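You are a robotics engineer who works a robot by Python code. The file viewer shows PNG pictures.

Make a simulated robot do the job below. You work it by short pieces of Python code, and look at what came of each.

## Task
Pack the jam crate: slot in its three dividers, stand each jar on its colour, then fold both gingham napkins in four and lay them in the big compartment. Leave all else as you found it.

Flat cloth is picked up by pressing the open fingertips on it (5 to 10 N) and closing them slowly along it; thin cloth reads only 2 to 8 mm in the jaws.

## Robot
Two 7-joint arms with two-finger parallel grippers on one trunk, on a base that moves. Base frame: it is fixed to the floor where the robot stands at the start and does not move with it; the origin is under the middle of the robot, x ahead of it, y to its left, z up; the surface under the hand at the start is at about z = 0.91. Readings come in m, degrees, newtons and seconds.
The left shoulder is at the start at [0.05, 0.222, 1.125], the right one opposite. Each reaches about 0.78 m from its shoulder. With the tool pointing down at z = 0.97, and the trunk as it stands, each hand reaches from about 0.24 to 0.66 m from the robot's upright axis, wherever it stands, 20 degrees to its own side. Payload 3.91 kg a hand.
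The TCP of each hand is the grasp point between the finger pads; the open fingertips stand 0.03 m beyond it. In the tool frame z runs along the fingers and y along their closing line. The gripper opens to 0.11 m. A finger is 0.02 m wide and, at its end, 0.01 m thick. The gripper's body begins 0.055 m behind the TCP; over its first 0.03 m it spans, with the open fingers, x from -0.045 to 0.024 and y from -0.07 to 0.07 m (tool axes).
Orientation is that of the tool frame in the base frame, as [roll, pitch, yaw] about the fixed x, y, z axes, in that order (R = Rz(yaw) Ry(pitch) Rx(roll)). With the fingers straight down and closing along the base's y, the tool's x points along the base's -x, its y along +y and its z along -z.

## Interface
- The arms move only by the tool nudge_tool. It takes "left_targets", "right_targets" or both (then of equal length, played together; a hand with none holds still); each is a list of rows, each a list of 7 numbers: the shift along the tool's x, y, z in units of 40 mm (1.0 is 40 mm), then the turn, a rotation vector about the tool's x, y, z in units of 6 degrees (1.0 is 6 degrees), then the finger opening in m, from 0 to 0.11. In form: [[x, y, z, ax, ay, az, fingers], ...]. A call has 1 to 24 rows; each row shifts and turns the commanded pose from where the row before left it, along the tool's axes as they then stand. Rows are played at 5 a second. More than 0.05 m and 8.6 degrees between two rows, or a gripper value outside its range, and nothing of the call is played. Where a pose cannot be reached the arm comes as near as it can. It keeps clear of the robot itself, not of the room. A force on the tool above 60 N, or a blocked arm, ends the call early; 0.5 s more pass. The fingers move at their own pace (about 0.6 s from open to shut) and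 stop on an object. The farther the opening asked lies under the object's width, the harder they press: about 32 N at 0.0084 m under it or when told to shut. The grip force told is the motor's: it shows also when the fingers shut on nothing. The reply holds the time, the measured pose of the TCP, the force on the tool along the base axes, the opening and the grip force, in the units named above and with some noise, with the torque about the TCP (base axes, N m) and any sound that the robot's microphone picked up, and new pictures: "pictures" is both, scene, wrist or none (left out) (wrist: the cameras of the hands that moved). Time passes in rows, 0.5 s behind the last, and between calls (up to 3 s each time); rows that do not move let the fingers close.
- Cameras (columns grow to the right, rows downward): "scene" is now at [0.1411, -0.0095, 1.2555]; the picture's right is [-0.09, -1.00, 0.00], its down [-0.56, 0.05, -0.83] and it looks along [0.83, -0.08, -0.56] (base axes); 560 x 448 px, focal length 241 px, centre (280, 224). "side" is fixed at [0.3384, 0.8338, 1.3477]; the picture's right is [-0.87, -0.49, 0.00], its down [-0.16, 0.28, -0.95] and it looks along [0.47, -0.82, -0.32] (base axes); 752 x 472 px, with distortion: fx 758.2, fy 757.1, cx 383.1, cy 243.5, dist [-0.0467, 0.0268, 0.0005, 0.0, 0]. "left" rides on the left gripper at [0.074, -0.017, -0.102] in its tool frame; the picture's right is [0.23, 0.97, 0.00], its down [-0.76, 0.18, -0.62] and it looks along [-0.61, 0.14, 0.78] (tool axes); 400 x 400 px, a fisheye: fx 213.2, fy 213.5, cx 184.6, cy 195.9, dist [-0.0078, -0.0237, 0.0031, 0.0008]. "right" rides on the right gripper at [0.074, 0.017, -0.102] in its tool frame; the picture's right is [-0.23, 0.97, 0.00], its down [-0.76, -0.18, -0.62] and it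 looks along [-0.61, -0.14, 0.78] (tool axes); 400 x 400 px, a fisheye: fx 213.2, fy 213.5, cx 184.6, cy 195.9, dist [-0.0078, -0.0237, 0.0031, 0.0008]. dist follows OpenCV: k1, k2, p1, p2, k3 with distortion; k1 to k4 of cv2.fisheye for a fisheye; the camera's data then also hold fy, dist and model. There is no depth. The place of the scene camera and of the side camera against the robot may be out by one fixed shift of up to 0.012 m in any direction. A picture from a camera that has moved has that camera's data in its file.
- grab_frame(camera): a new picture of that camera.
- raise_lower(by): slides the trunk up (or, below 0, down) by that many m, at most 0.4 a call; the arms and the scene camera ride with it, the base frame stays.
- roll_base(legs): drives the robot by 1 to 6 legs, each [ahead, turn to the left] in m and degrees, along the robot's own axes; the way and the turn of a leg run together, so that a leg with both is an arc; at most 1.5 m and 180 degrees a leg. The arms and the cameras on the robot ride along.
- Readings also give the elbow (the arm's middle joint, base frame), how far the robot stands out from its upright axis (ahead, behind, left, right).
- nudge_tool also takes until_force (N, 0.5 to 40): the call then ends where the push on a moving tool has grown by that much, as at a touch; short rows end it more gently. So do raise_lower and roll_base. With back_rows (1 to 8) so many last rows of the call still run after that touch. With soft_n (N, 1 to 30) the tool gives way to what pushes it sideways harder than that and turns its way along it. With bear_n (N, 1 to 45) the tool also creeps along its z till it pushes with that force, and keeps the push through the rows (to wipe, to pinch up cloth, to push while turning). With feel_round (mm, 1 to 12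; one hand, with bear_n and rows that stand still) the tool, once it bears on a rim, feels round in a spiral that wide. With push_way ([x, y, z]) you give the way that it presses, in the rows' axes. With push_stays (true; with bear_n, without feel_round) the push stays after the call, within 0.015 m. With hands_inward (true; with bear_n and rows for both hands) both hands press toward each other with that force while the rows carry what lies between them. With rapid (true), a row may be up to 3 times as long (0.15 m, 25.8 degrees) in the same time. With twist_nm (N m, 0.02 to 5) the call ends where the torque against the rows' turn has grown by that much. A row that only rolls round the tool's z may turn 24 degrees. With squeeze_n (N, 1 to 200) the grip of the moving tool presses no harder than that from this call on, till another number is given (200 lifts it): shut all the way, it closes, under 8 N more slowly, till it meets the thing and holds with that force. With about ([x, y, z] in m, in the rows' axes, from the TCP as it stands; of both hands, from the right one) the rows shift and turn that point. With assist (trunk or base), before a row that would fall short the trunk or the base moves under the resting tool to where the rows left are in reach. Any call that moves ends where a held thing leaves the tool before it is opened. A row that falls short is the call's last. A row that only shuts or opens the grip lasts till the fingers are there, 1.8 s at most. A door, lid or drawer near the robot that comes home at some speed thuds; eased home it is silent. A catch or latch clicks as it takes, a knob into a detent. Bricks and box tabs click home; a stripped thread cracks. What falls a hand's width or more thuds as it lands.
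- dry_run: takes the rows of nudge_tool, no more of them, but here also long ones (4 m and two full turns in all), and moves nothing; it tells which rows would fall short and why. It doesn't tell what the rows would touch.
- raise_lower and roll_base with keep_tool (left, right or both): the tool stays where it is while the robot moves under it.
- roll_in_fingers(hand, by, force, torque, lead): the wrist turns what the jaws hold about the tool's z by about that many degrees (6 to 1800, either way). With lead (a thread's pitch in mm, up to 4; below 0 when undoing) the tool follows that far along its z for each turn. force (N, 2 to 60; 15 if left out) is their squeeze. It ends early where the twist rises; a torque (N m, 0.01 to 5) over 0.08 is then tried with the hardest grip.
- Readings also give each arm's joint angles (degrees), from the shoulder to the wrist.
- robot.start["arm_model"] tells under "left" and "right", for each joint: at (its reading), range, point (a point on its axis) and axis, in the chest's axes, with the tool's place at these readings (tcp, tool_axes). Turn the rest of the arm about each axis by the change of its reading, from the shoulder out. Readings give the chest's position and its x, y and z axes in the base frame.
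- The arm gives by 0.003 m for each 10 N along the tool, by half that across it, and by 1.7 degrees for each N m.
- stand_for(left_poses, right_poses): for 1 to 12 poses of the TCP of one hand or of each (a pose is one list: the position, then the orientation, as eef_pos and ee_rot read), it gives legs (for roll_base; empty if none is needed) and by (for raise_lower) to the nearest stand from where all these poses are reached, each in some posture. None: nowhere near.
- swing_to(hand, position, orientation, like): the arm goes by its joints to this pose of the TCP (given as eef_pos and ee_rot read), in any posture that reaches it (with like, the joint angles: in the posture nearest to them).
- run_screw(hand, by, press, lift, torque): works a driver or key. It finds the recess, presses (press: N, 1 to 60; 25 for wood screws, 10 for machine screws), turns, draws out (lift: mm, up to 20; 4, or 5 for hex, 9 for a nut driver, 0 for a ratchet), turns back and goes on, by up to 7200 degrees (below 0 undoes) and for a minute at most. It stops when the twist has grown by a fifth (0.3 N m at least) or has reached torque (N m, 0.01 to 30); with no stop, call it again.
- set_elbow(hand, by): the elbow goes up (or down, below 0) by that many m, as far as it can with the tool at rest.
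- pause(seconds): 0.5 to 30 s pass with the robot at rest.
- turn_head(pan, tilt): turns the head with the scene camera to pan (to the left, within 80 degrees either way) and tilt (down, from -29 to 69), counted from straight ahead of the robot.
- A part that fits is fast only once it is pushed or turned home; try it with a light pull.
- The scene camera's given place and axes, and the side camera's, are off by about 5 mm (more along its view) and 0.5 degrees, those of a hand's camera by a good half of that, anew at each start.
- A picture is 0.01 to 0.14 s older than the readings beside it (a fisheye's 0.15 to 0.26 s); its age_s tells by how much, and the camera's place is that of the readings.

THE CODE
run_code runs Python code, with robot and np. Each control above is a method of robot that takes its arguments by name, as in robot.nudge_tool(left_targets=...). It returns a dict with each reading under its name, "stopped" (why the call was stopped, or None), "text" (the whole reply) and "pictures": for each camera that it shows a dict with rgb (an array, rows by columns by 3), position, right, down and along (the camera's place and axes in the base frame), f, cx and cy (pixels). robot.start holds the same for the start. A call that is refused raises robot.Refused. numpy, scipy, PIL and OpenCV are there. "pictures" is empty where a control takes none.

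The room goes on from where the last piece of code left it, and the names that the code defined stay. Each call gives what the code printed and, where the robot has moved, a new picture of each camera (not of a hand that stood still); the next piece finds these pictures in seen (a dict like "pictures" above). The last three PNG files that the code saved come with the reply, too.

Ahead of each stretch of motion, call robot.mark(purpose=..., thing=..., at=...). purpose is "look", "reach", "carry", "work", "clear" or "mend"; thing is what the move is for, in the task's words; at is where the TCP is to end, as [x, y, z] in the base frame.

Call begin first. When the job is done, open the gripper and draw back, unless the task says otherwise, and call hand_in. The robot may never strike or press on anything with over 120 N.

Request:
begin()

```text
The code runs in /workdir/runs/start0.
time_s: 0.0
left_eef_pos: [0.3851, 0.1209, 1.0972]
left_ee_rot: [-180.0, 0.0, -179.9]
left_force: [0.0, 0.0, 0.0]
left_ft_torque: [0.0, 0.0, 0.0]
left_grip_width: 0.1099
left_gripper_force: 0.0
left_joint angles: [117.7, 36.4, -92.3, 105.6, -64.6, 97.5, -109.5]
left_elbow: [0.273, 0.383, 1.241]
right_eef_pos: [0.5007, -0.2472, 1.0889]
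right_ee_rot: [-180.0, -0.1, -180.0]
right_force: [0.0, 0.0, 0.0]
right_ft_torque: [0.0, 0.0, 0.0]
right_grip_width: 0.1099
right_gripper_force: 0.0
right_joint angles: [118.3, 40.9, -105.2, 79.1, -70.0, 97.8, -143.2]
right_elbow: [0.262, -0.402, 1.233]
trunk travel left (down, up): [-0.367, 0.115]
robot x, y, heading: [-0.0004, -0.0003, -0.2]
stands out: [0.55, 0.29, 0.44, 0.47]
chest position: [-0.0, 0.0, 1.1252]
chest axes: [[1.0, 0.0, 0.0], [0.0, 1.0, 0.0], [0.0, 0.0, 1.0]]
head pan, tilt: [-5.4, 34.0]
at 0 s; pictures: scene, right, left, side
```

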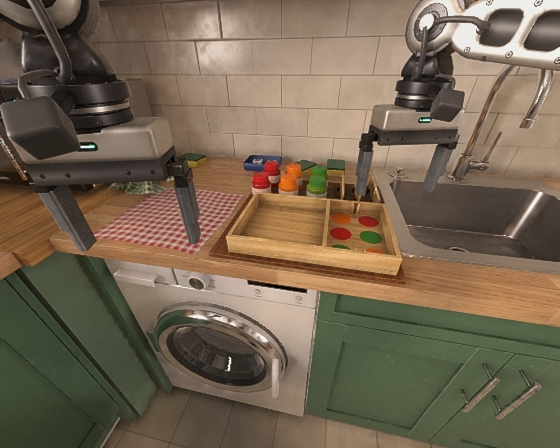

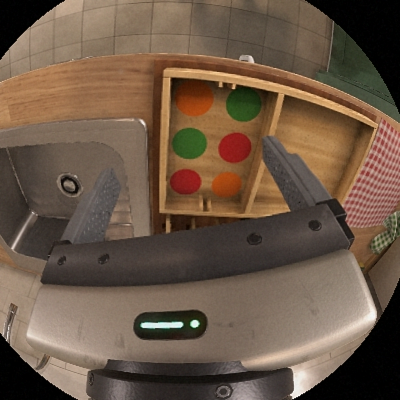

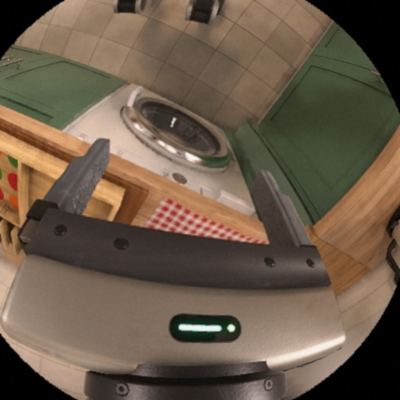

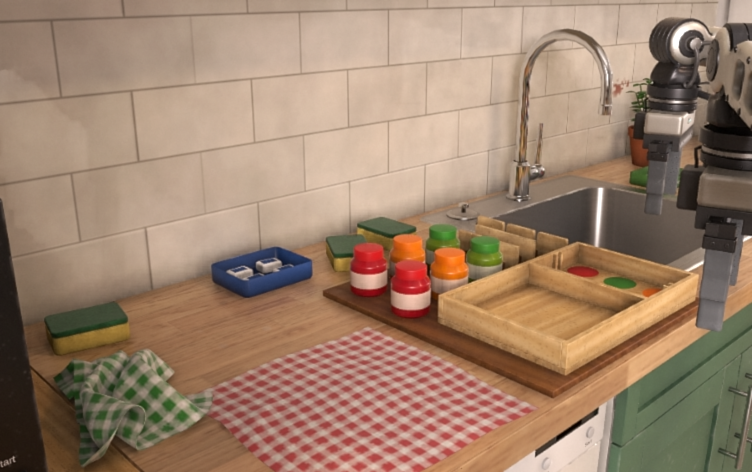

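```python
import cv2, numpy as np
from PIL import Image
S=robot.start
print(S.keys())
for k,v in S['pictures'].items():
    print(k,{a:(b if a!='rgb' else b.shape) for a,b in v.items()})
print(S['arm_model'])
def crop(p,box,sc,name):
    im=p['rgb'] if isinstance(p,dict) else p
    x0,y0,x1,y1=box
    c=cv2.resize(np.ascontiguousarray(im[y0:y1,x0:x1]),None,fx=sc,fy=sc,interpolation=cv2.INTER_CUBIC)
    Image.fromarray(c).save(name)
P0=S['pictures']
crop(P0['side'],(310,190,730,410),3.5,'a.png')
crop(P0['scene'],(200,140,420,300),6,'b.png')
crop(P0['right'],(130,40,400,260),5,'c.png')
```

```text
dict_keys(['stopped', 'text', 'time_s', 'left_eef_pos', 'left_ee_rot', 'left_force', 'left_ft_torque', 'left_grip_width', 'left_gripper_force', 'left_joint angles', 'left_elbow', 'right_eef_pos', 'right_ee_rot', 'right_force', 'right_ft_torque', 'right_grip_width', 'right_gripper_force', 'right_joint angles', 'right_elbow', 'trunk travel left (down, up)', 'robot x, y, heading', 'stands out', 'chest position', 'chest axes', 'head pan, tilt', 'pictures', 'arm_model'])
scene {'position': array([ 0.1411, -0.0095,  1.2555]), 'right': array([-0.0935, -0.9956,  0.    ]), 'down': array([-0.5562,  0.0522, -0.8294]), 'along': array([ 0.8258, -0.0775, -0.5587]), 'f': 241.3, 'cx': 280.0, 'cy': 224.0, 'age_s': 0.118, 'rgb': (448, 560, 3)}
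right {'position': array([ 0.4268, -0.2297,  1.1912]), 'right': array([ 2.264e-01,  9.740e-01, -2.000e-04]), 'down': array([ 0.7621, -0.1771,  0.6227]), 'along': array([ 0.6065, -0.1411, -0.7825]), 'f': 213.2, 'cx': 184.6, 'cy': 195.9, 'fy': 213.5, 'dist': array([-0.0078, -0.0237,  0.0031,  0.0008]), 'model': 'fisheye', 'age_s': 0.2, 'rgb': (400, 400, 3)}
left {'position': array([0.3113, 0.1038, 1.1994]), 'right': array([-2.297e-01,  9.733e-01,  5.000e-04]), 'down': array([0.7613, 0.1793, 0.6232]), 'along': array([ 0.6064,  0.1435, -0.7821]), 'f': 213.2, 'cx': 184.6, 'cy': 195.9, 'fy': 213.5, 'dist': array([-0.0078, -0.0237,  0.0031,  0.0008]), 'model': 'fisheye', 'age_s': 0.152, 'rgb': (400, 400, 3)}
side {'position': array([0.3384, 0.8338, 1.3477]), 'right': array([-0.8697, -0.4936,  0.    ]), 'down': array([-0.158 ,  0.2784, -0.9474]), 'along': array([ 0.4676, -0.8239, -0.3201]), 'f': 758.2, 'cx': 383.1, 'cy': 243.5, 'fy': 757.1, 'dist': array([-0.0467,  0.0268,  0.0005,  0.    ,  0.    ]), 'model': 'radial', 'age_s': 0.139, 'rgb': (472, 752, 3)}
{'left': {'at': [117.7, 36.43, -92.35, 105.65, -64.61, 97.47, -109.47], 'range': [[-66.0, 170.0], [-23.0, 147.0], [-147.0, 147.0], [2.0, 144.0], [-164.0, 164.0], [-115.0, 115.0], [-172.0, 172.0]], 'point': [[0.05, 0.1578, 0.0], [0.05, 0.2222, 0.0], [0.1136, 0.2753, 0.0334], [0.2729, 0.3829, 0.1161], [0.3201, 0.3039, 0.1365], [0.3852, 0.1209, 0.162], [0.3852, 0.1209, 0.107]], 'axis': [[0.0, -1.0, 0.0], [-0.4649, 0.0, 0.8854], [-0.7123, -0.5939, -0.374], [0.4429, 0.033, -0.896], [-0.3321, 0.9343, -0.1298], [0.9423, 0.3349, -0.0004], [0.0005, 0.0, 1.0]], 'slides': [False, False, False, False, False, False, False], 'tcp': [0.3851, 0.1209, -0.028], 'tool_axes': [[-1.0, -0.0016, 0.0005], [-0.0016, 1.0, 0.0], [-0.0005, 0.0, -1.0]]},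 'right': {'at': [118.31, 40.87, -105.21, 79.11, -69.96, 97.8, -143.23], 'range': [[-66.0, 170.0], [-23.0, 147.0], [-147.0, 147.0], [2.0, 144.0], [-164.0, 164.0], [-115.0, 115.0], [-172.0, 172.0]], 'point': [[0.05, -0.1578, 0.0], [0.05, -0.2222, 0.0], [0.1094, -0.2807, 0.032], [0.2618, -0.4024, 0.1081], [0.3454, -0.3633, 0.1273], [0.5009, -0.2472, 0.1537], [0.5008, -0.2472, 0.0987]], 'axis': [[0.0, -1.0, 0.0], [0.4742, 0.0, -0.8804], [0.6658, -0.6543, 0.3586], [-0.3064, 0.1985, 0.931], [0.7938, 0.593, 0.1348], [-0.5985, 0.8011, 0.0003], [-0.0009, -0.0003, -1.0]], 'slides': [False, False, False, False, False, False, False], 'tcp': [0.5007, -0.2472, -0.0363], 'tool_axes': [[-1.0, 0.0002, 0.0009], [0.0002, 1.0, -0.0003], [-0.0009, -0.0003, -1.0]]}}
at 0 s; pictures: a.png, b.png, c.png
```

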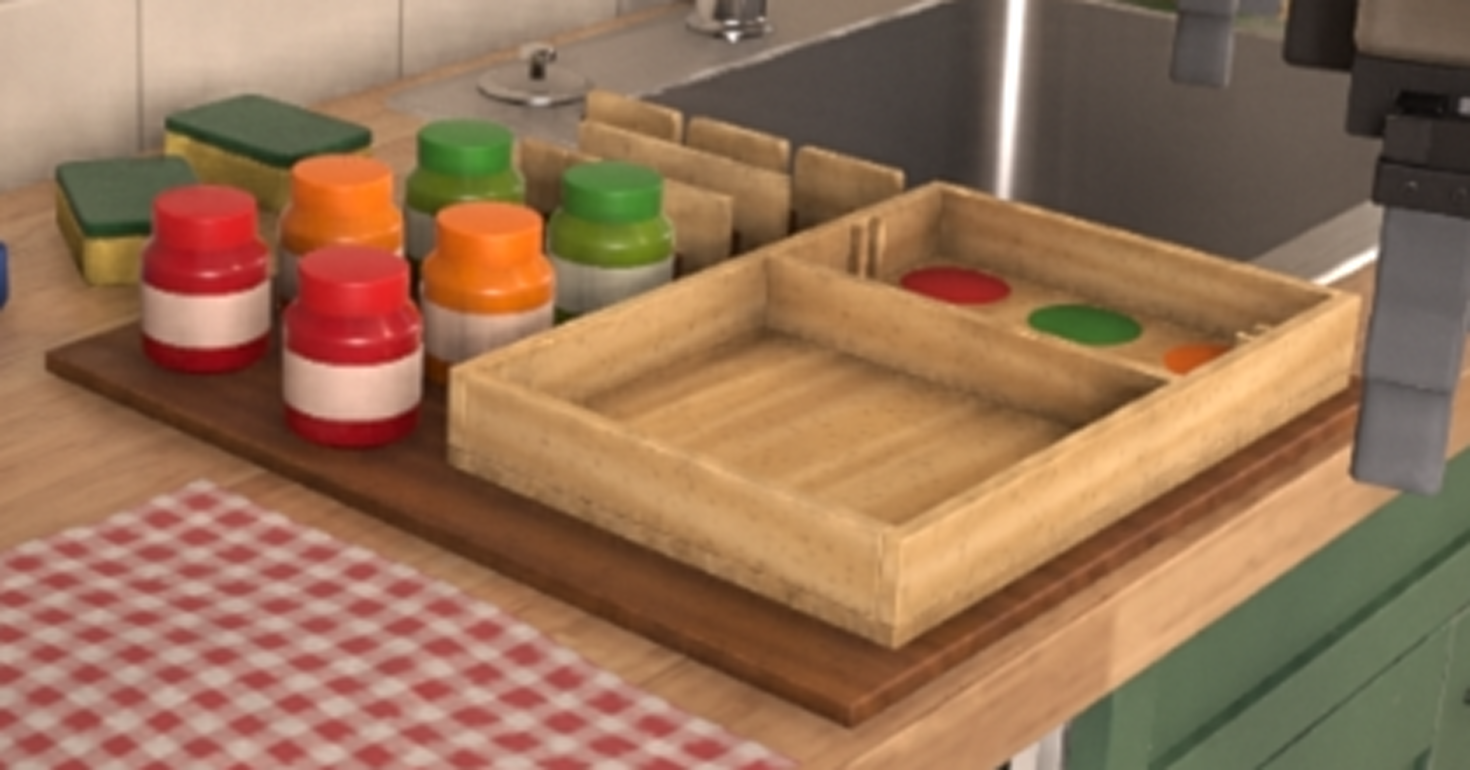

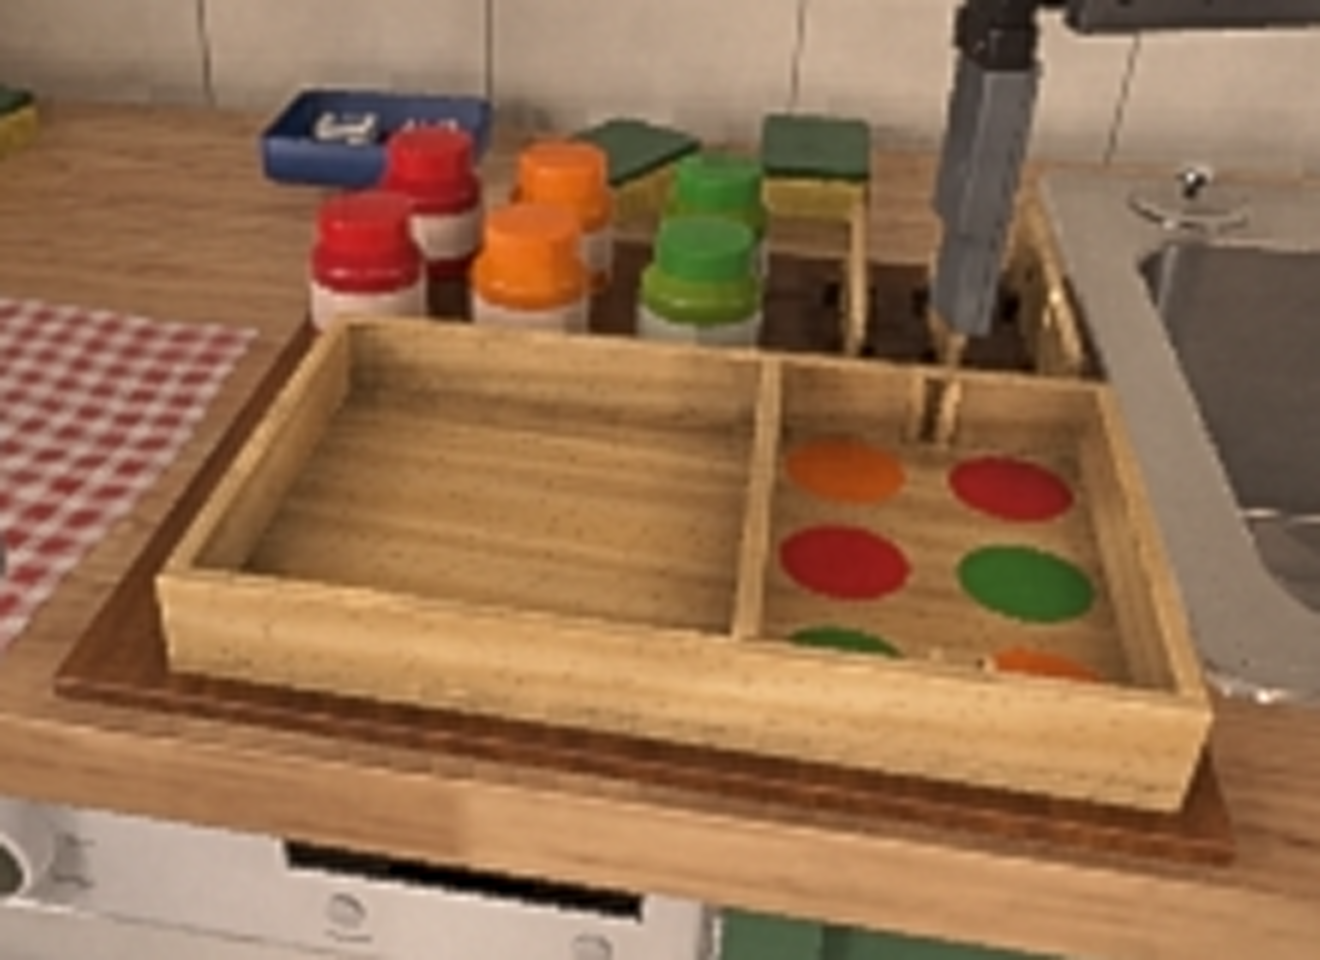

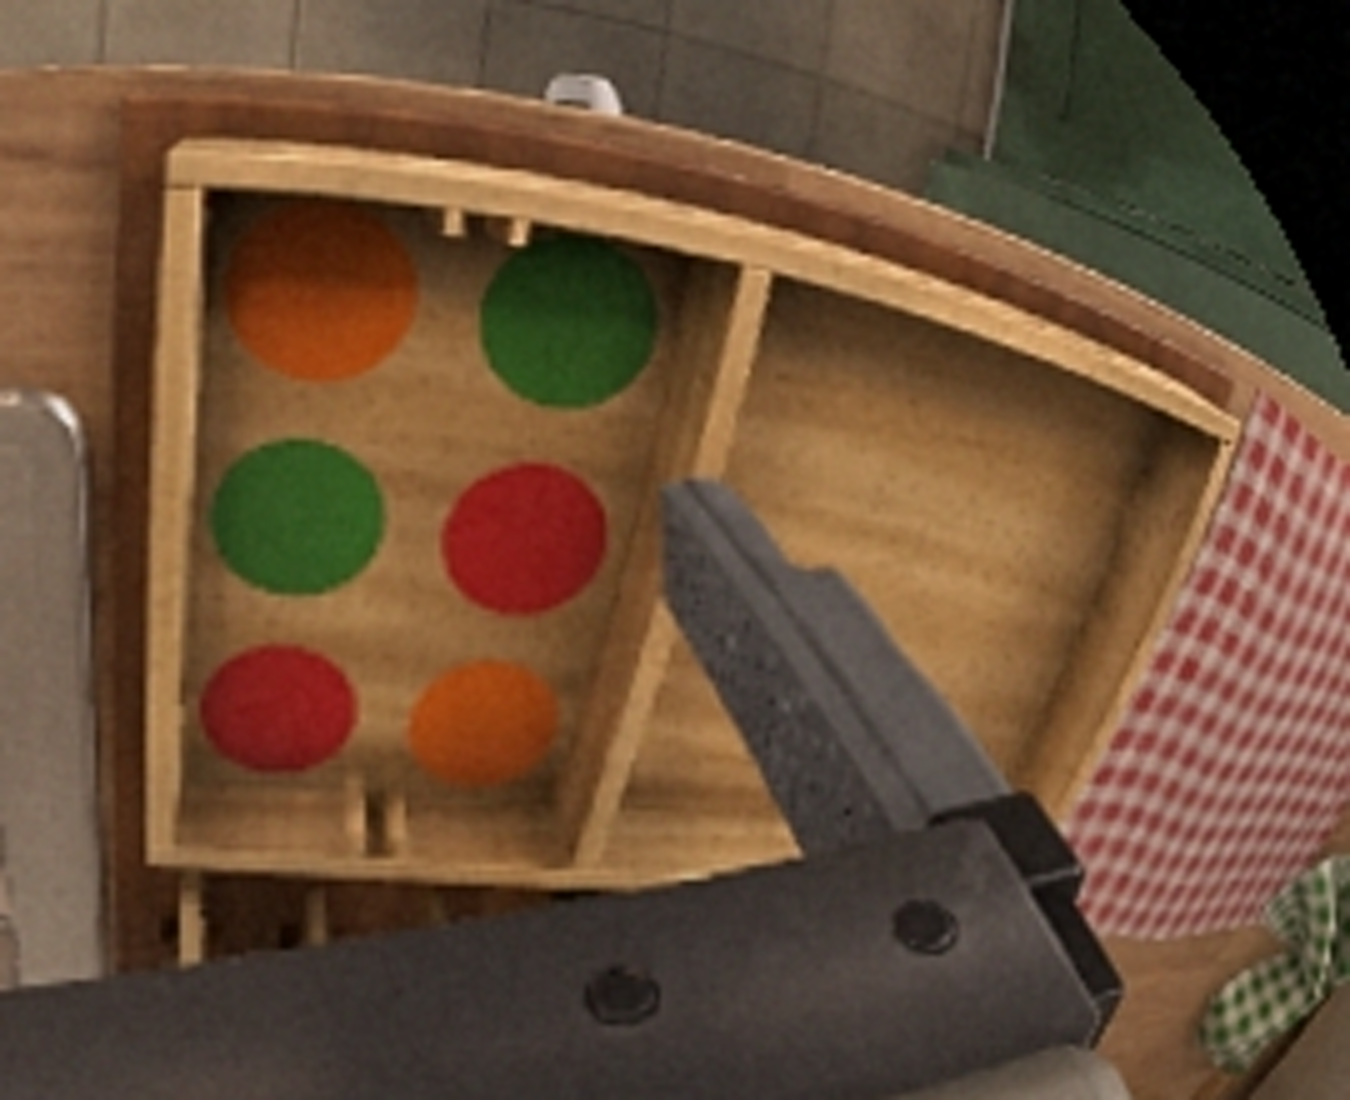

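```python
from scipy.spatial.transform import Rotation as Rot
from scipy.optimize import least_squares
def camR(p): return np.array([p['right'],p['down'],p['along']],float)
def proj(p,X):
    X=np.atleast_2d(np.array(X,float))
    c=(X-np.array(p['position']))@camR(p).T
    f=p['f']; fy=p.get('fy',f); m=p.get('model')
    if m=='fisheye':
        r=np.hypot(c[:,0],c[:,1])+1e-12; th=np.arctan2(r,c[:,2]); k=p['dist']
        td=th*(1+k[0]*th**2+k[1]*th**4+k[2]*th**6+k[3]*th**8)
        x=c[:,0]/r*td; y=c[:,1]/r*td
    else:
        x=c[:,0]/c[:,2]; y=c[:,1]/c[:,2]
        if m=='radial':
            k1,k2,p1,p2,k3=p['dist']; r2=x*x+y*y; d=1+k1*r2+k2*r2**2+k3*r2**3
            x,y=x*d+2*p1*x*y+p2*(r2+2*x*x), y*d+p1*(r2+2*y*y)+2*p2*x*y
    return np.c_[f*x+p['cx'],fy*y+p['cy']]
def ray(p,uv):
    uv=np.atleast_2d(np.array(uv,float))
    f=p['f']; fy=p.get('fy',f); m=p.get('model')
    x=(uv[:,0]-p['cx'])/f; y=(uv[:,1]-p['cy'])/fy
    if m=='fisheye':
        td=np.hypot(x,y)+1e-12; th=td.copy(); k=p['dist']
        for i in range(20):
            th=td/(1+k[0]*th**2+k[1]*th**4+k[2]*th**6+k[3]*th**8)
        c=np.c_[np.sin(th)*x/td,np.sin(th)*y/td,np.cos(th)]
    else:
        if m=='radial':
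            k1,k2,p1,p2,k3=p['dist']; x0,y0=x.copy(),y.copy()
            for i in range(20):
                r2=x*x+y*y; d=1+k1*r2+k2*r2**2+k3*r2**3
                x,y=(x0-2*p1*x*y-p2*(r2+2*x*x))/d,(y0-p1*(r2+2*y*y)-2*p2*x*y)/d
        c=np.c_[x,y,np.ones_like(x)]
    d=c@camR(p); return d/np.linalg.norm(d,axis=1,keepdims=True)
def onz(p,uv,z):
    d=ray(p,uv); o=np.array(p['position']); return o+d*((z-o[2])/d[:,2])[:,None]
def tri(obs):
    A=np.zeros((3,3)); b=np.zeros(3)
    for p,uv in obs:
        d=ray(p,uv)[0]; M=np.eye(3)-np.outer(d,d); A+=M; b+=M@np.array(p['position'])
    X=np.linalg.solve(A,b)
    return X,[np.round(proj(p,X)[0]-np.array(uv),1) for p,uv in obs]
def uncrop(uv,box,sc):
    uv=np.array(uv,float); return (uv+0.5)/sc-0.5+np.array(box[:2])
def grab(cam,n=4):
    ims=[]
    for i in range(n):
        r=robot.grab_frame(camera=cam); p=r['pictures'][cam]; ims.append(p['rgb'].astype(np.float32))
    q=dict(p); q['rgb']=np.clip(np.mean(ims,0)+0.5,0,255).astype(np.uint8); return q
np.set_printoptions(precision=4,suppress=True,linewidth=160)
A0={c:grab(c,6) for c in ['scene','side','right','left']}
bs,ss=(310,190,730,410),3.5; bc,sc_=(200,140,420,300),6; br,sr=(130,40,400,260),5
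pts={
'FL':dict(side=(897,537),scene=(158,577),right=(1243,418)),
'FR':dict(side=(1360,297),scene=(1213,710),right=(170,145)),
'BR':dict(side=(937,182),scene=(1110,384),right=(147,863)),
'BL':dict(side=(449,368),scene=(335,317)),
'FLbot':dict(side=(895,647),scene=(170,670)),
'boardFL':dict(side=(852,712),scene=(55,678)),
'boardFR':dict(scene=(1232,848),right=(122,100)),
'dotR':dict(side=(955,286),scene=(1011,488),right=(279,709)),
'dotG':dict(side=(1085,324),scene=(1026,583),right=(297,517)),
'jarR1':dict(side=(354,262),scene=(365,208)),
'jarR2':dict(side=(205,199),scene=(431,140)),
'jarO1':dict(side=(490,217),scene=(535,221)),
'jarO2':dict(side=(342,169),scene=(563,155)),
'jarG1':dict(side=(613,175),scene=(706,236)),
'jarG2':dict(side=(466,132),scene=(719,167)),
}
B={'side':(bs,ss),'scene':(bc,sc_),'right':(br,sr)}
for n,o in pts.items():
    print(n,tri([(A0[c],uncrop(uv,*B[c])) for c,uv in o.items()]))
crop(A0['side'],(440,200,620,300),8,'a.png')
crop(A0['scene'],(310,150,400,230),12,'b.png')
crop(A0['side'],(20,290,560,472),2.6,'c.png')
```

```text
FL (array([0.5383, 0.0582, 0.9629]), [array([1.7, 3.6]), array([2.2, 0.8]), array([2.8, 3.1])])
FR (array([ 0.44  , -0.2539,  0.9656]), [array([ 1.5, -0.5]), array([-0.3,  0.7]), array([0.7, 2.2])])
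BR (array([ 0.6311, -0.3139,  0.964 ]), [array([1.4, 0.5]), array([0.4, 1.4]), array([1.5, 3.4])])
BL (array([0.7281, 0.0013, 0.9659]), [array([0.3, 0.9]), array([ 0.1, -0.5])])
FLbot (array([0.5361, 0.0622, 0.9284]), [array([0.7, 1.2]), array([ 0.1, -0.7])])
boardFL (array([0.538 , 0.1025, 0.925 ]), [array([0.3, 0.5]), array([ 0.1, -0.3])])
boardFR (array([ 0.4255, -0.266 ,  0.9231]), [array([0.4, 0.1]), array([0.6, 0.2])])
dotR (array([ 0.6071, -0.2686,  0.9325]), [array([1.7, 0.6]), array([0.3, 1.1]), array([1.2, 3.2])])
dotG (array([ 0.546 , -0.2496,  0.933 ]), [array([1.6, 0.6]), array([0.5, 0.7]), array([1.4, 2.7])])
jarR1 (array([ 0.7771, -0.0145,  0.9954]), [array([0., 0.]), array([-0.,  0.])])
jarR2 (array([ 0.865 , -0.0508,  0.9953]), [array([0. , 0.1]), array([-0., -0.])])
jarO1 (array([ 0.7554, -0.0911,  0.9946]), [array([-0.1, -0.3]), array([-0. ,  0.2])])
jarO2 (array([ 0.8356, -0.1152,  0.9952]), [array([-0.1, -0.4]), array([-0. ,  0.2])])
jarG1 (array([ 0.7325, -0.1652,  0.9946]), [array([ 0. , -0.1]), array([-0.,  0.])])
jarG2 (array([ 0.8127, -0.1896,  0.995 ]), [array([-0.1, -0.3]), array([-0.1,  0.2])])
at 0 s; pictures: a.png, b.png, c.png
```

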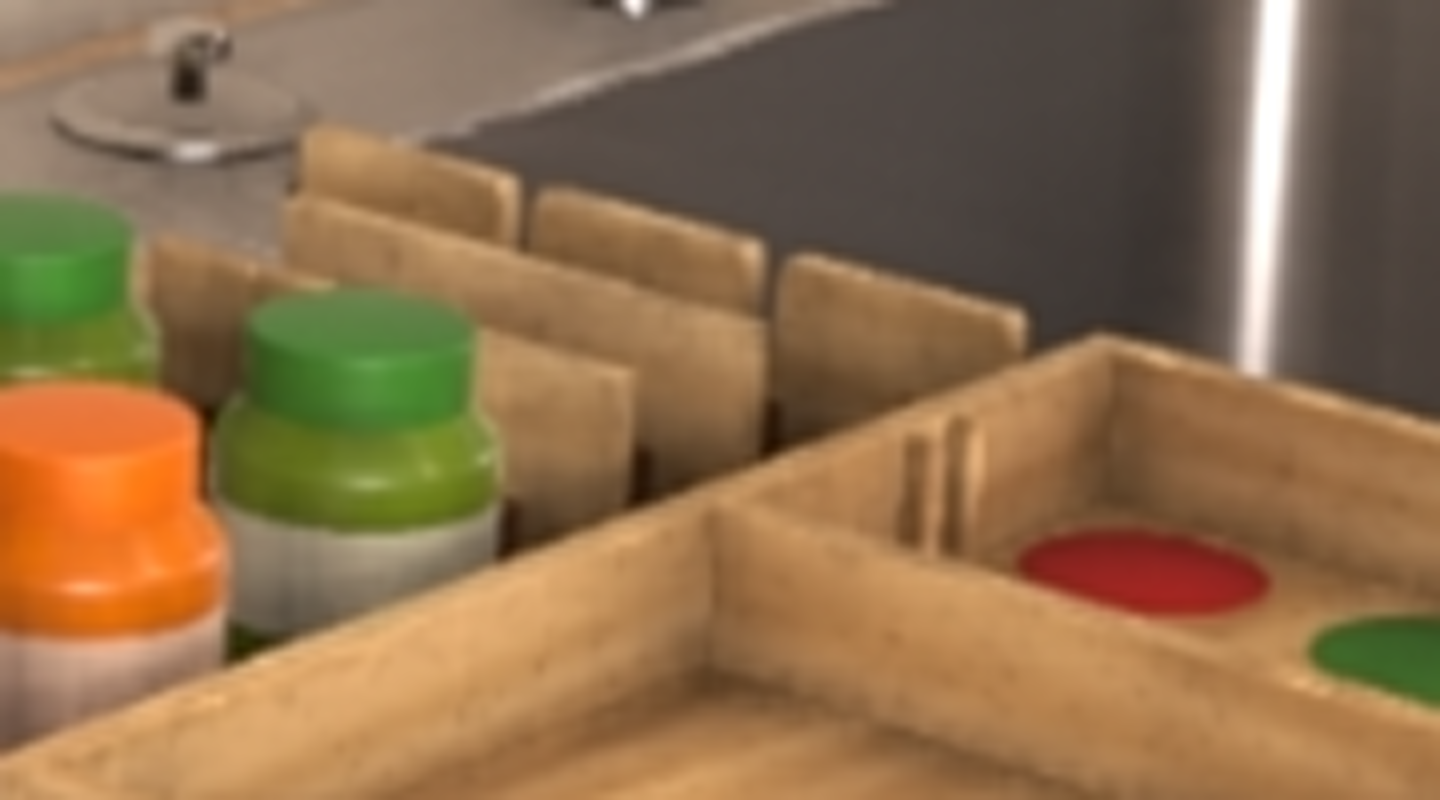

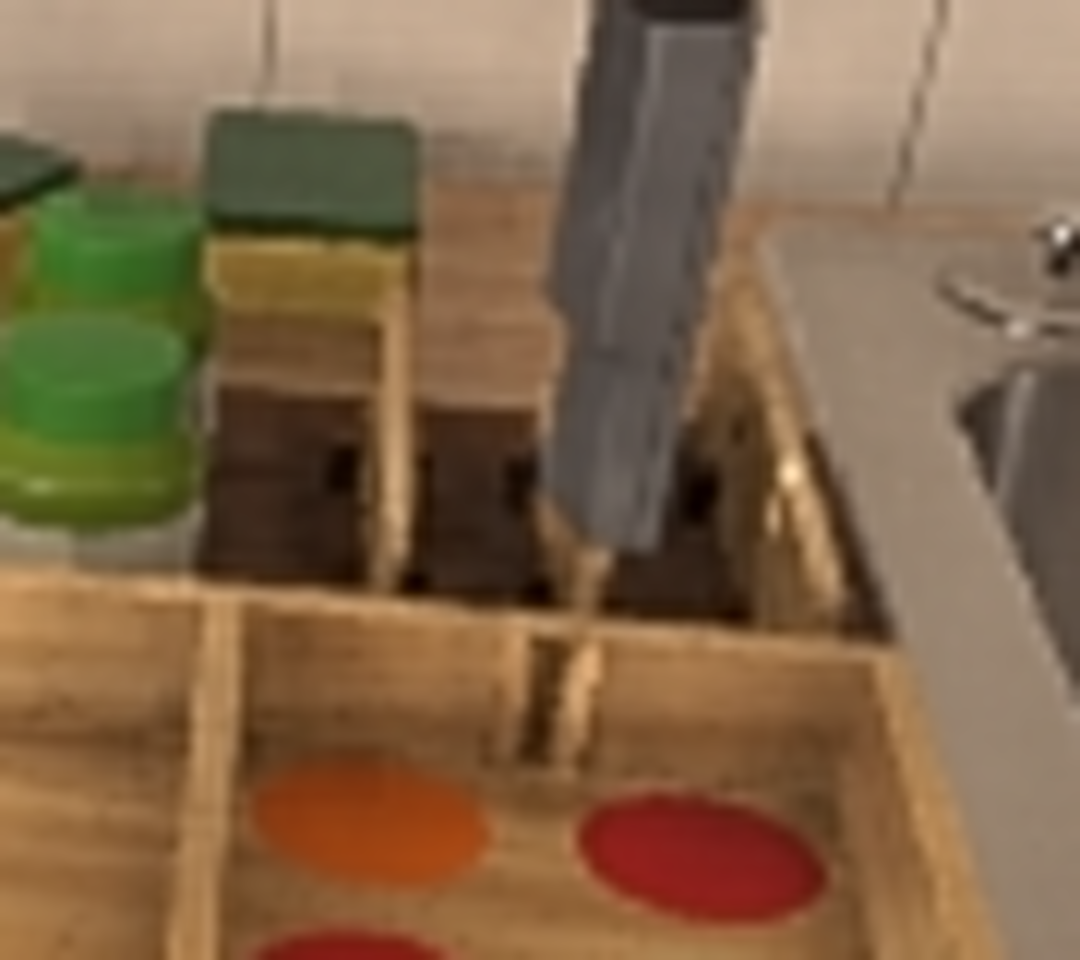

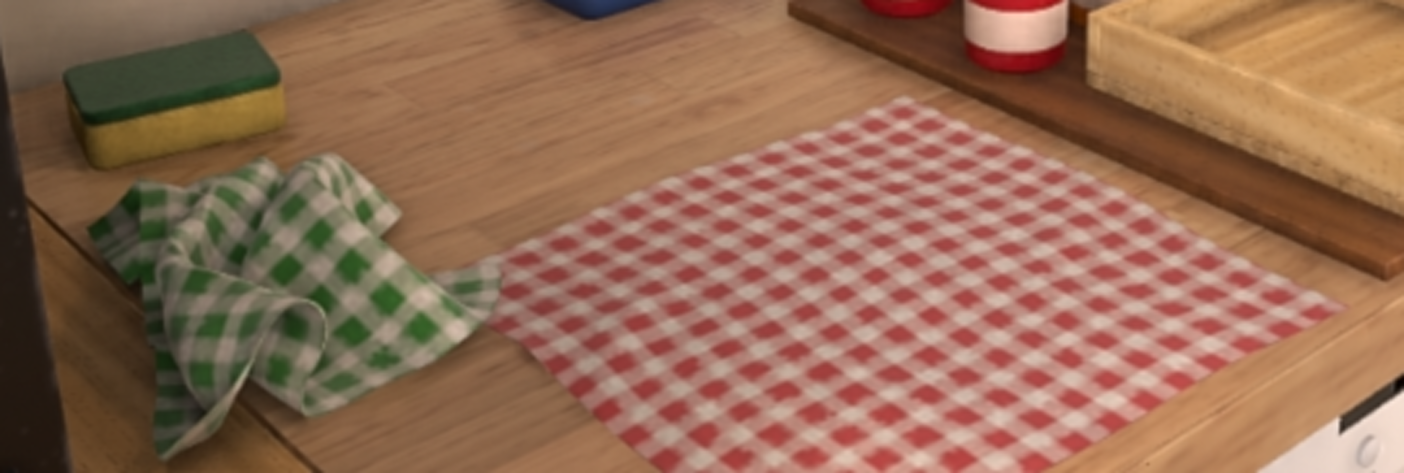

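```python
TH=np.radians(-17.5)
def W(u,v,z=None):
    x=np.cos(TH)*u-np.sin(TH)*v; y=np.sin(TH)*u+np.cos(TH)*v
    return np.array([x,y]) if z is None else np.array([x,y,z])
def C(X):
    X=np.array(X,float); c,s=np.cos(TH),np.sin(TH)
    Y=X.copy(); Y[...,0]=c*X[...,0]+s*X[...,1]; Y[...,1]=-s*X[...,0]+c*X[...,1]; return Y
def topview(p,z,u0,u1,v0,v1,res,name=None,grid=0.05,marks=None):
    nu=int(round((u1-u0)/res)); nv=int(round((v1-v0)/res))
    U,V=np.meshgrid(u1-np.arange(nu)*res,v1-np.arange(nv)*res,indexing='ij')
    XY=W(U.ravel(),V.ravel()); X=np.c_[XY.T,np.full(U.size,z)]
    uv=proj(p,X); ok=((X-np.array(p['position']))@np.array(p['along']))>0.01
    uv[~ok]=-10
    uv=uv.reshape(nu,nv,2).astype(np.float32)
    im=cv2.remap(p['rgb'],uv[...,0],uv[...,1],cv2.INTER_CUBIC)
    if grid:
        ov=im.copy()
        for u in np.arange(np.ceil(u0/grid-1e-6)*grid,u1+1e-9,grid):
            r=int(round((u1-u)/res)); cv2.line(ov,(0,r),(nv,r),(0,255,255),1); cv2.putText(im,'%.3f'%u,(2,r-2),0,0.4,(255,255,0),1); cv2.putText(ov,'%.3f'%u,(2,r-2),0,0.4,(255,255,0),1)
        for v in np.arange(np.ceil(v0/grid-1e-6)*grid,v1+1e-9,grid):
            c=int(round((v1-v)/res)); cv2.line(ov,(c,0),(c,nu),(0,255,255),1); cv2.putText(im,'%.3f'%v,(c+2,12),0,0.4,(255,255,0),1); cv2.putText(ov,'%.3f'%v,(c+2,12),0,0.4,(255,255,0),1)
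        im=cv2.addWeighted(im,0.7,ov,0.3,0)
    if marks is not None:
        for m in marks:
            cv2.drawMarker(im,(int(round((v1-m[1])/res)),int(round((u1-m[0])/res))),(0,0,255),cv2.MARKER_CROSS,12,1)
    if name: Image.fromarray(im).save(name)
    return im
for n,o in pts.items():
    print(n,C(tri([(A0[c],uncrop(uv,*B[c])) for c,uv in o.items()])[0]))
topview(A0['scene'],0.915,0.1,1.15,-0.4,1.0,0.001,'a.png',0.1)
topview(A0['side'],0.915,0.3,1.15,-0.3,0.9,0.001,'b.png',0.1)
topview(A0['left'],0.0,-0.1,0.7,-0.3,0.9,0.001,'c.png',0.1)
```

```text
FL [0.4959 0.2174 0.9629]
FR [ 0.496  -0.1098  0.9656]
BR [ 0.6963 -0.1096  0.964 ]
BL [0.694  0.2202 0.9659]
FLbot [0.4926 0.2206 0.9284]
boardFL [0.4823 0.2596 0.925 ]
boardFR [ 0.4858 -0.1258  0.9231]
dotR [ 0.6598 -0.0736  0.9325]
dotG [ 0.5958 -0.0738  0.933 ]
jarR1 [0.7455 0.2199 0.9954]
jarR2 [0.8402 0.2117 0.9953]
jarO1 [0.7478 0.1403 0.9946]
jarO2 [0.8316 0.1414 0.9952]
jarG1 [0.7482 0.0627 0.9946]
jarG2 [0.8321 0.0636 0.995 ]
at 0 s; pictures: a.png, b.png, c.png
```

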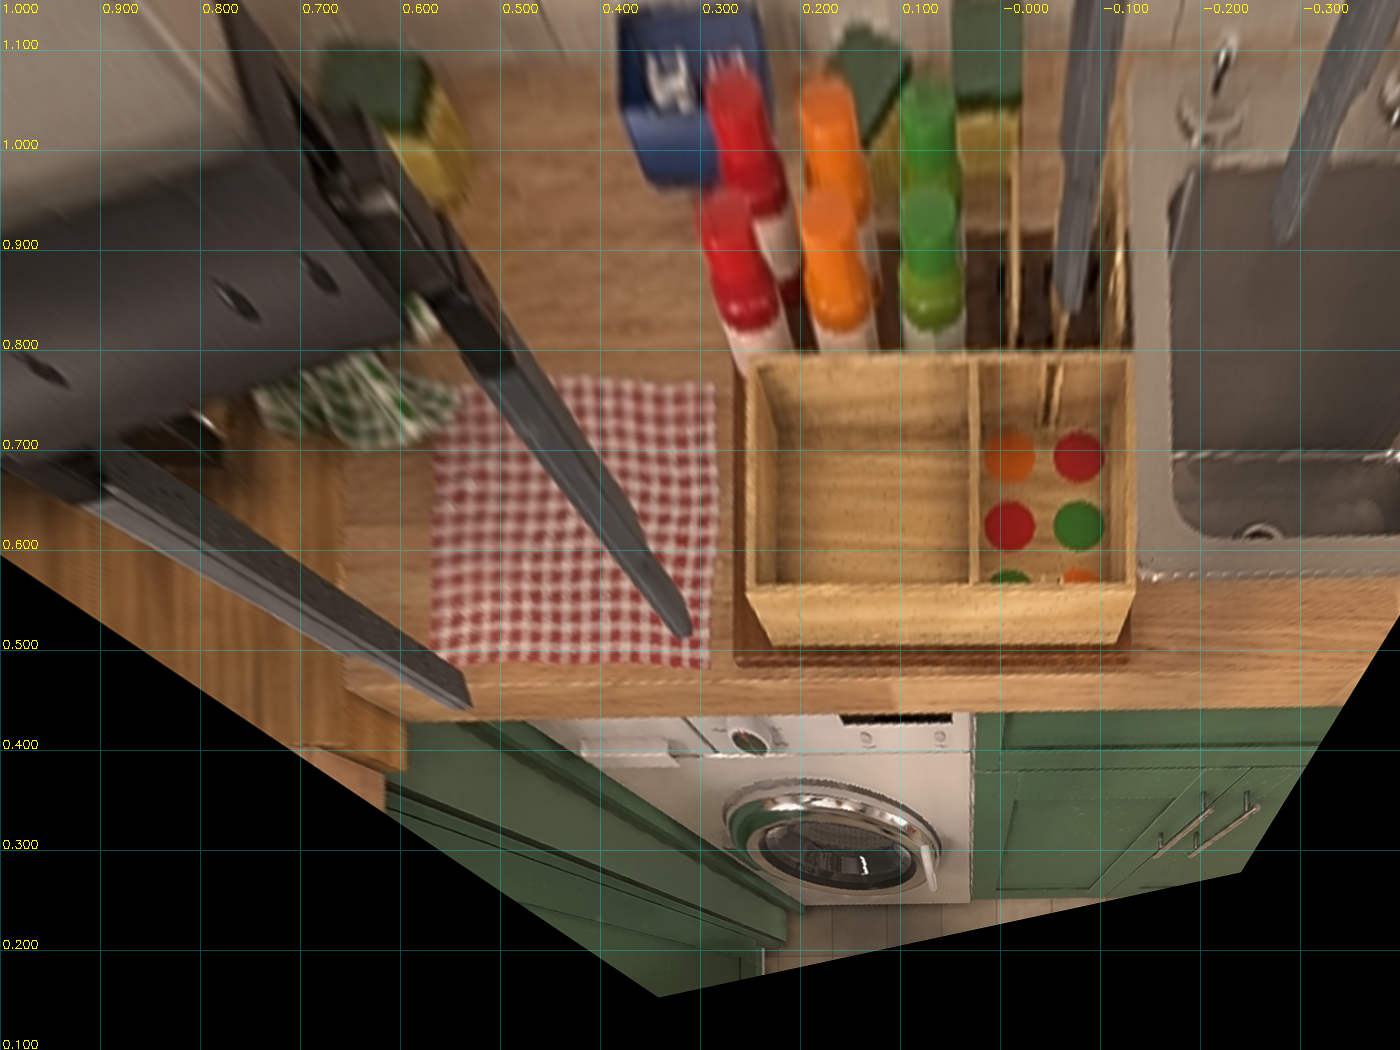

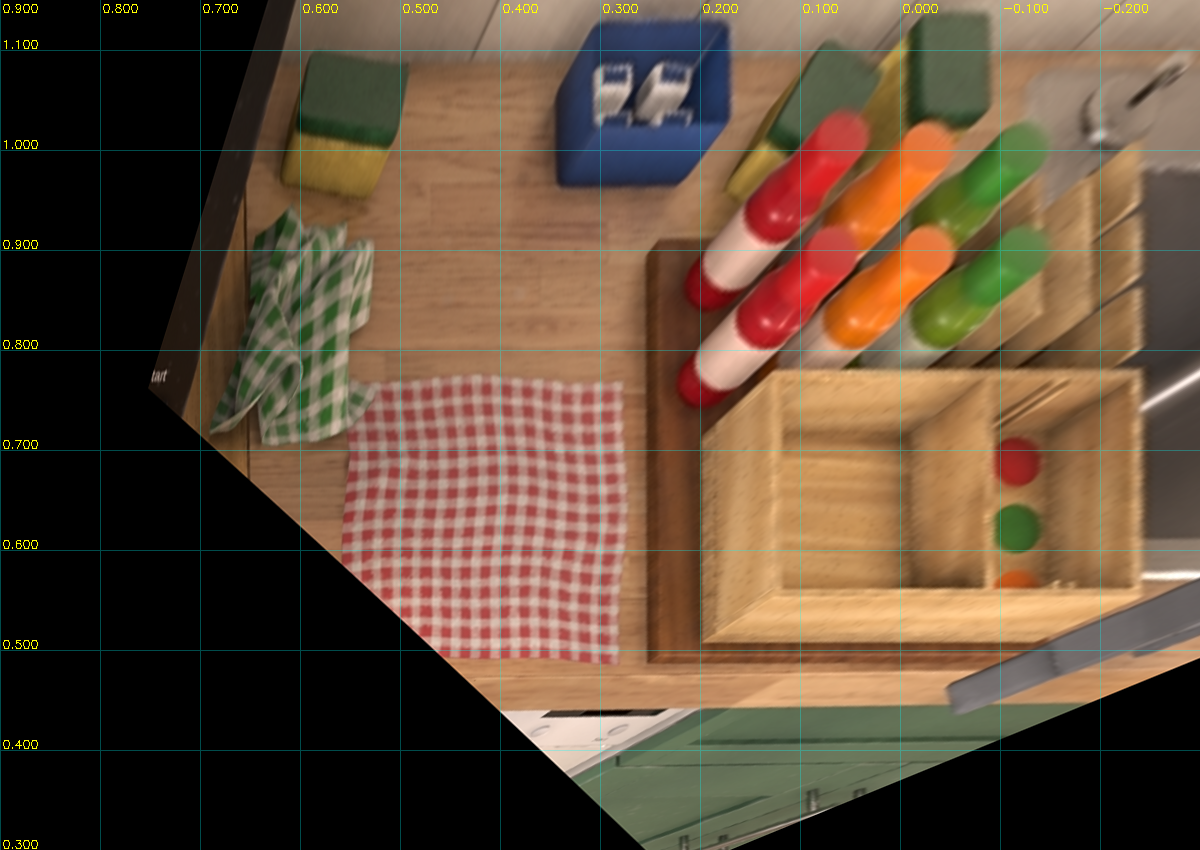

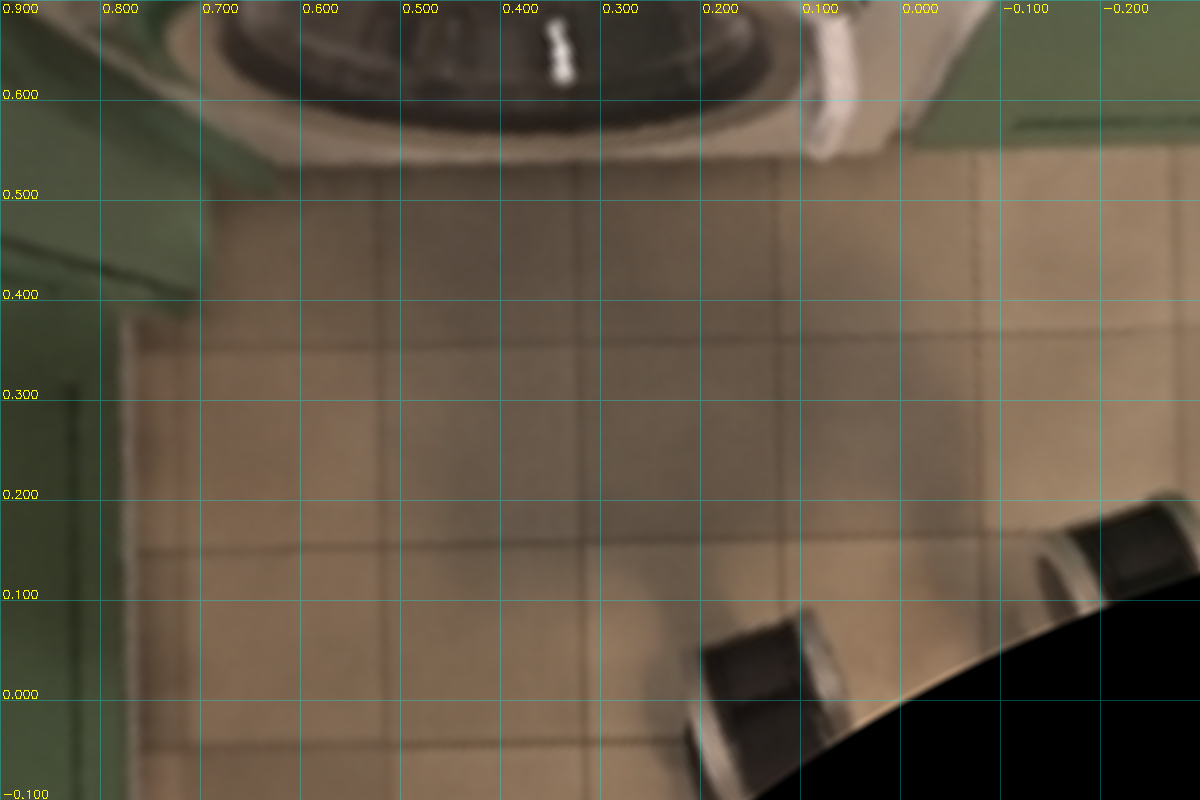

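```python
def tool(yaw_c=0.0,tilt=0.0):
    # fingers down; yaw_c relative to counter normal; tilt>0 leans fingers away from robot (along the yaw direction)
    R0=np.array([[-1,0,0],[0,1,0],[0,0,-1.]])
    return Rot.from_euler('z',np.degrees(TH)+yaw_c,degrees=True).as_matrix()@Rot.from_euler('y',-tilt,degrees=True).as_matrix()@R0
def rpy(R): return list(Rot.from_matrix(R).as_euler('xyz',degrees=True))
def pose(u,v,z,R): return [float(a) for a in list(W(u,v,z))+rpy(R)]
rp=[pose(0.80,-0.095,0.99,tool()),pose(0.8,0,0.99,tool()),pose(0.595,-0.04,1.0,tool(90)),pose(0.835,0.063,1.01,tool()),pose(0.835,0.14,1.01,tool()),pose(0.53,-0.07,1.01,tool())]
lp=[pose(0.84,0.212,1.01,tool()),pose(0.77,0.56,0.945,tool()),pose(0.49,0.56,0.945,tool())]
print(robot.stand_for(left_poses=lp,right_poses=rp))
print(tri([(A0['scene'],(277,378)),(A0['right'],(246,58))]))
robot.mark(purpose='look',thing='the floor in front of the counter',at=[float(a) for a in S['right_eef_pos']])
r=robot.turn_head(pan=0,tilt=62)
print(r['text'])
crop(r['pictures']['scene'],(0,0,560,448),2.4,'a.png')
crop(A0['left'],(60,0,300,220),5,'b.png')
```

```text
{'stopped': None, 'text': 'legs: None\nby: None', 'legs': None, 'by': None, 'pictures': {}}
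(array([ 0.4756, -0.035 ,  0.4783]), [array([1. , 0.9]), array([1. , 0.6])])
time_s: 1.3
left_eef_pos: [0.3851, 0.1209, 1.0972]
left_ee_rot: [-180.0, 0.0, -179.9]
left_force: [0.2, -0.2, 0.2]
left_ft_torque: [0.03, 0.03, 0.0]
left_grip_width: 0.1099
left_gripper_force: 0.0
left_joint angles: [117.7, 36.4, -92.4, 105.6, -64.6, 97.5, -109.5]
left_elbow: [0.273, 0.383, 1.241]
right_eef_pos: [0.5007, -0.2473, 1.0889]
right_ee_rot: [-180.0, -0.1, -180.0]
right_force: [0.0, 0.1, 0.0]
right_ft_torque: [0.0, 0.0, -0.01]
right_grip_width: 0.1099
right_gripper_force: 0.0
right_joint angles: [118.3, 40.9, -105.2, 79.1, -70.0, 97.8, -143.2]
right_elbow: [0.262, -0.402, 1.233]
trunk travel left (down, up): [-0.367, 0.115]
robot x, y, heading: [-0.0004, -0.0003, -0.2]
stands out: [0.55, 0.29, 0.44, 0.47]
chest position: [-0.0, 0.0, 1.1252]
chest axes: [[1.0, 0.0, 0.0], [0.0, 1.0, 0.0], [0.0, 0.0, 1.0]]
head pan, tilt: [-0.1, 61.9]
at 1 s; pictures: scene, side, a.png, b.png
```

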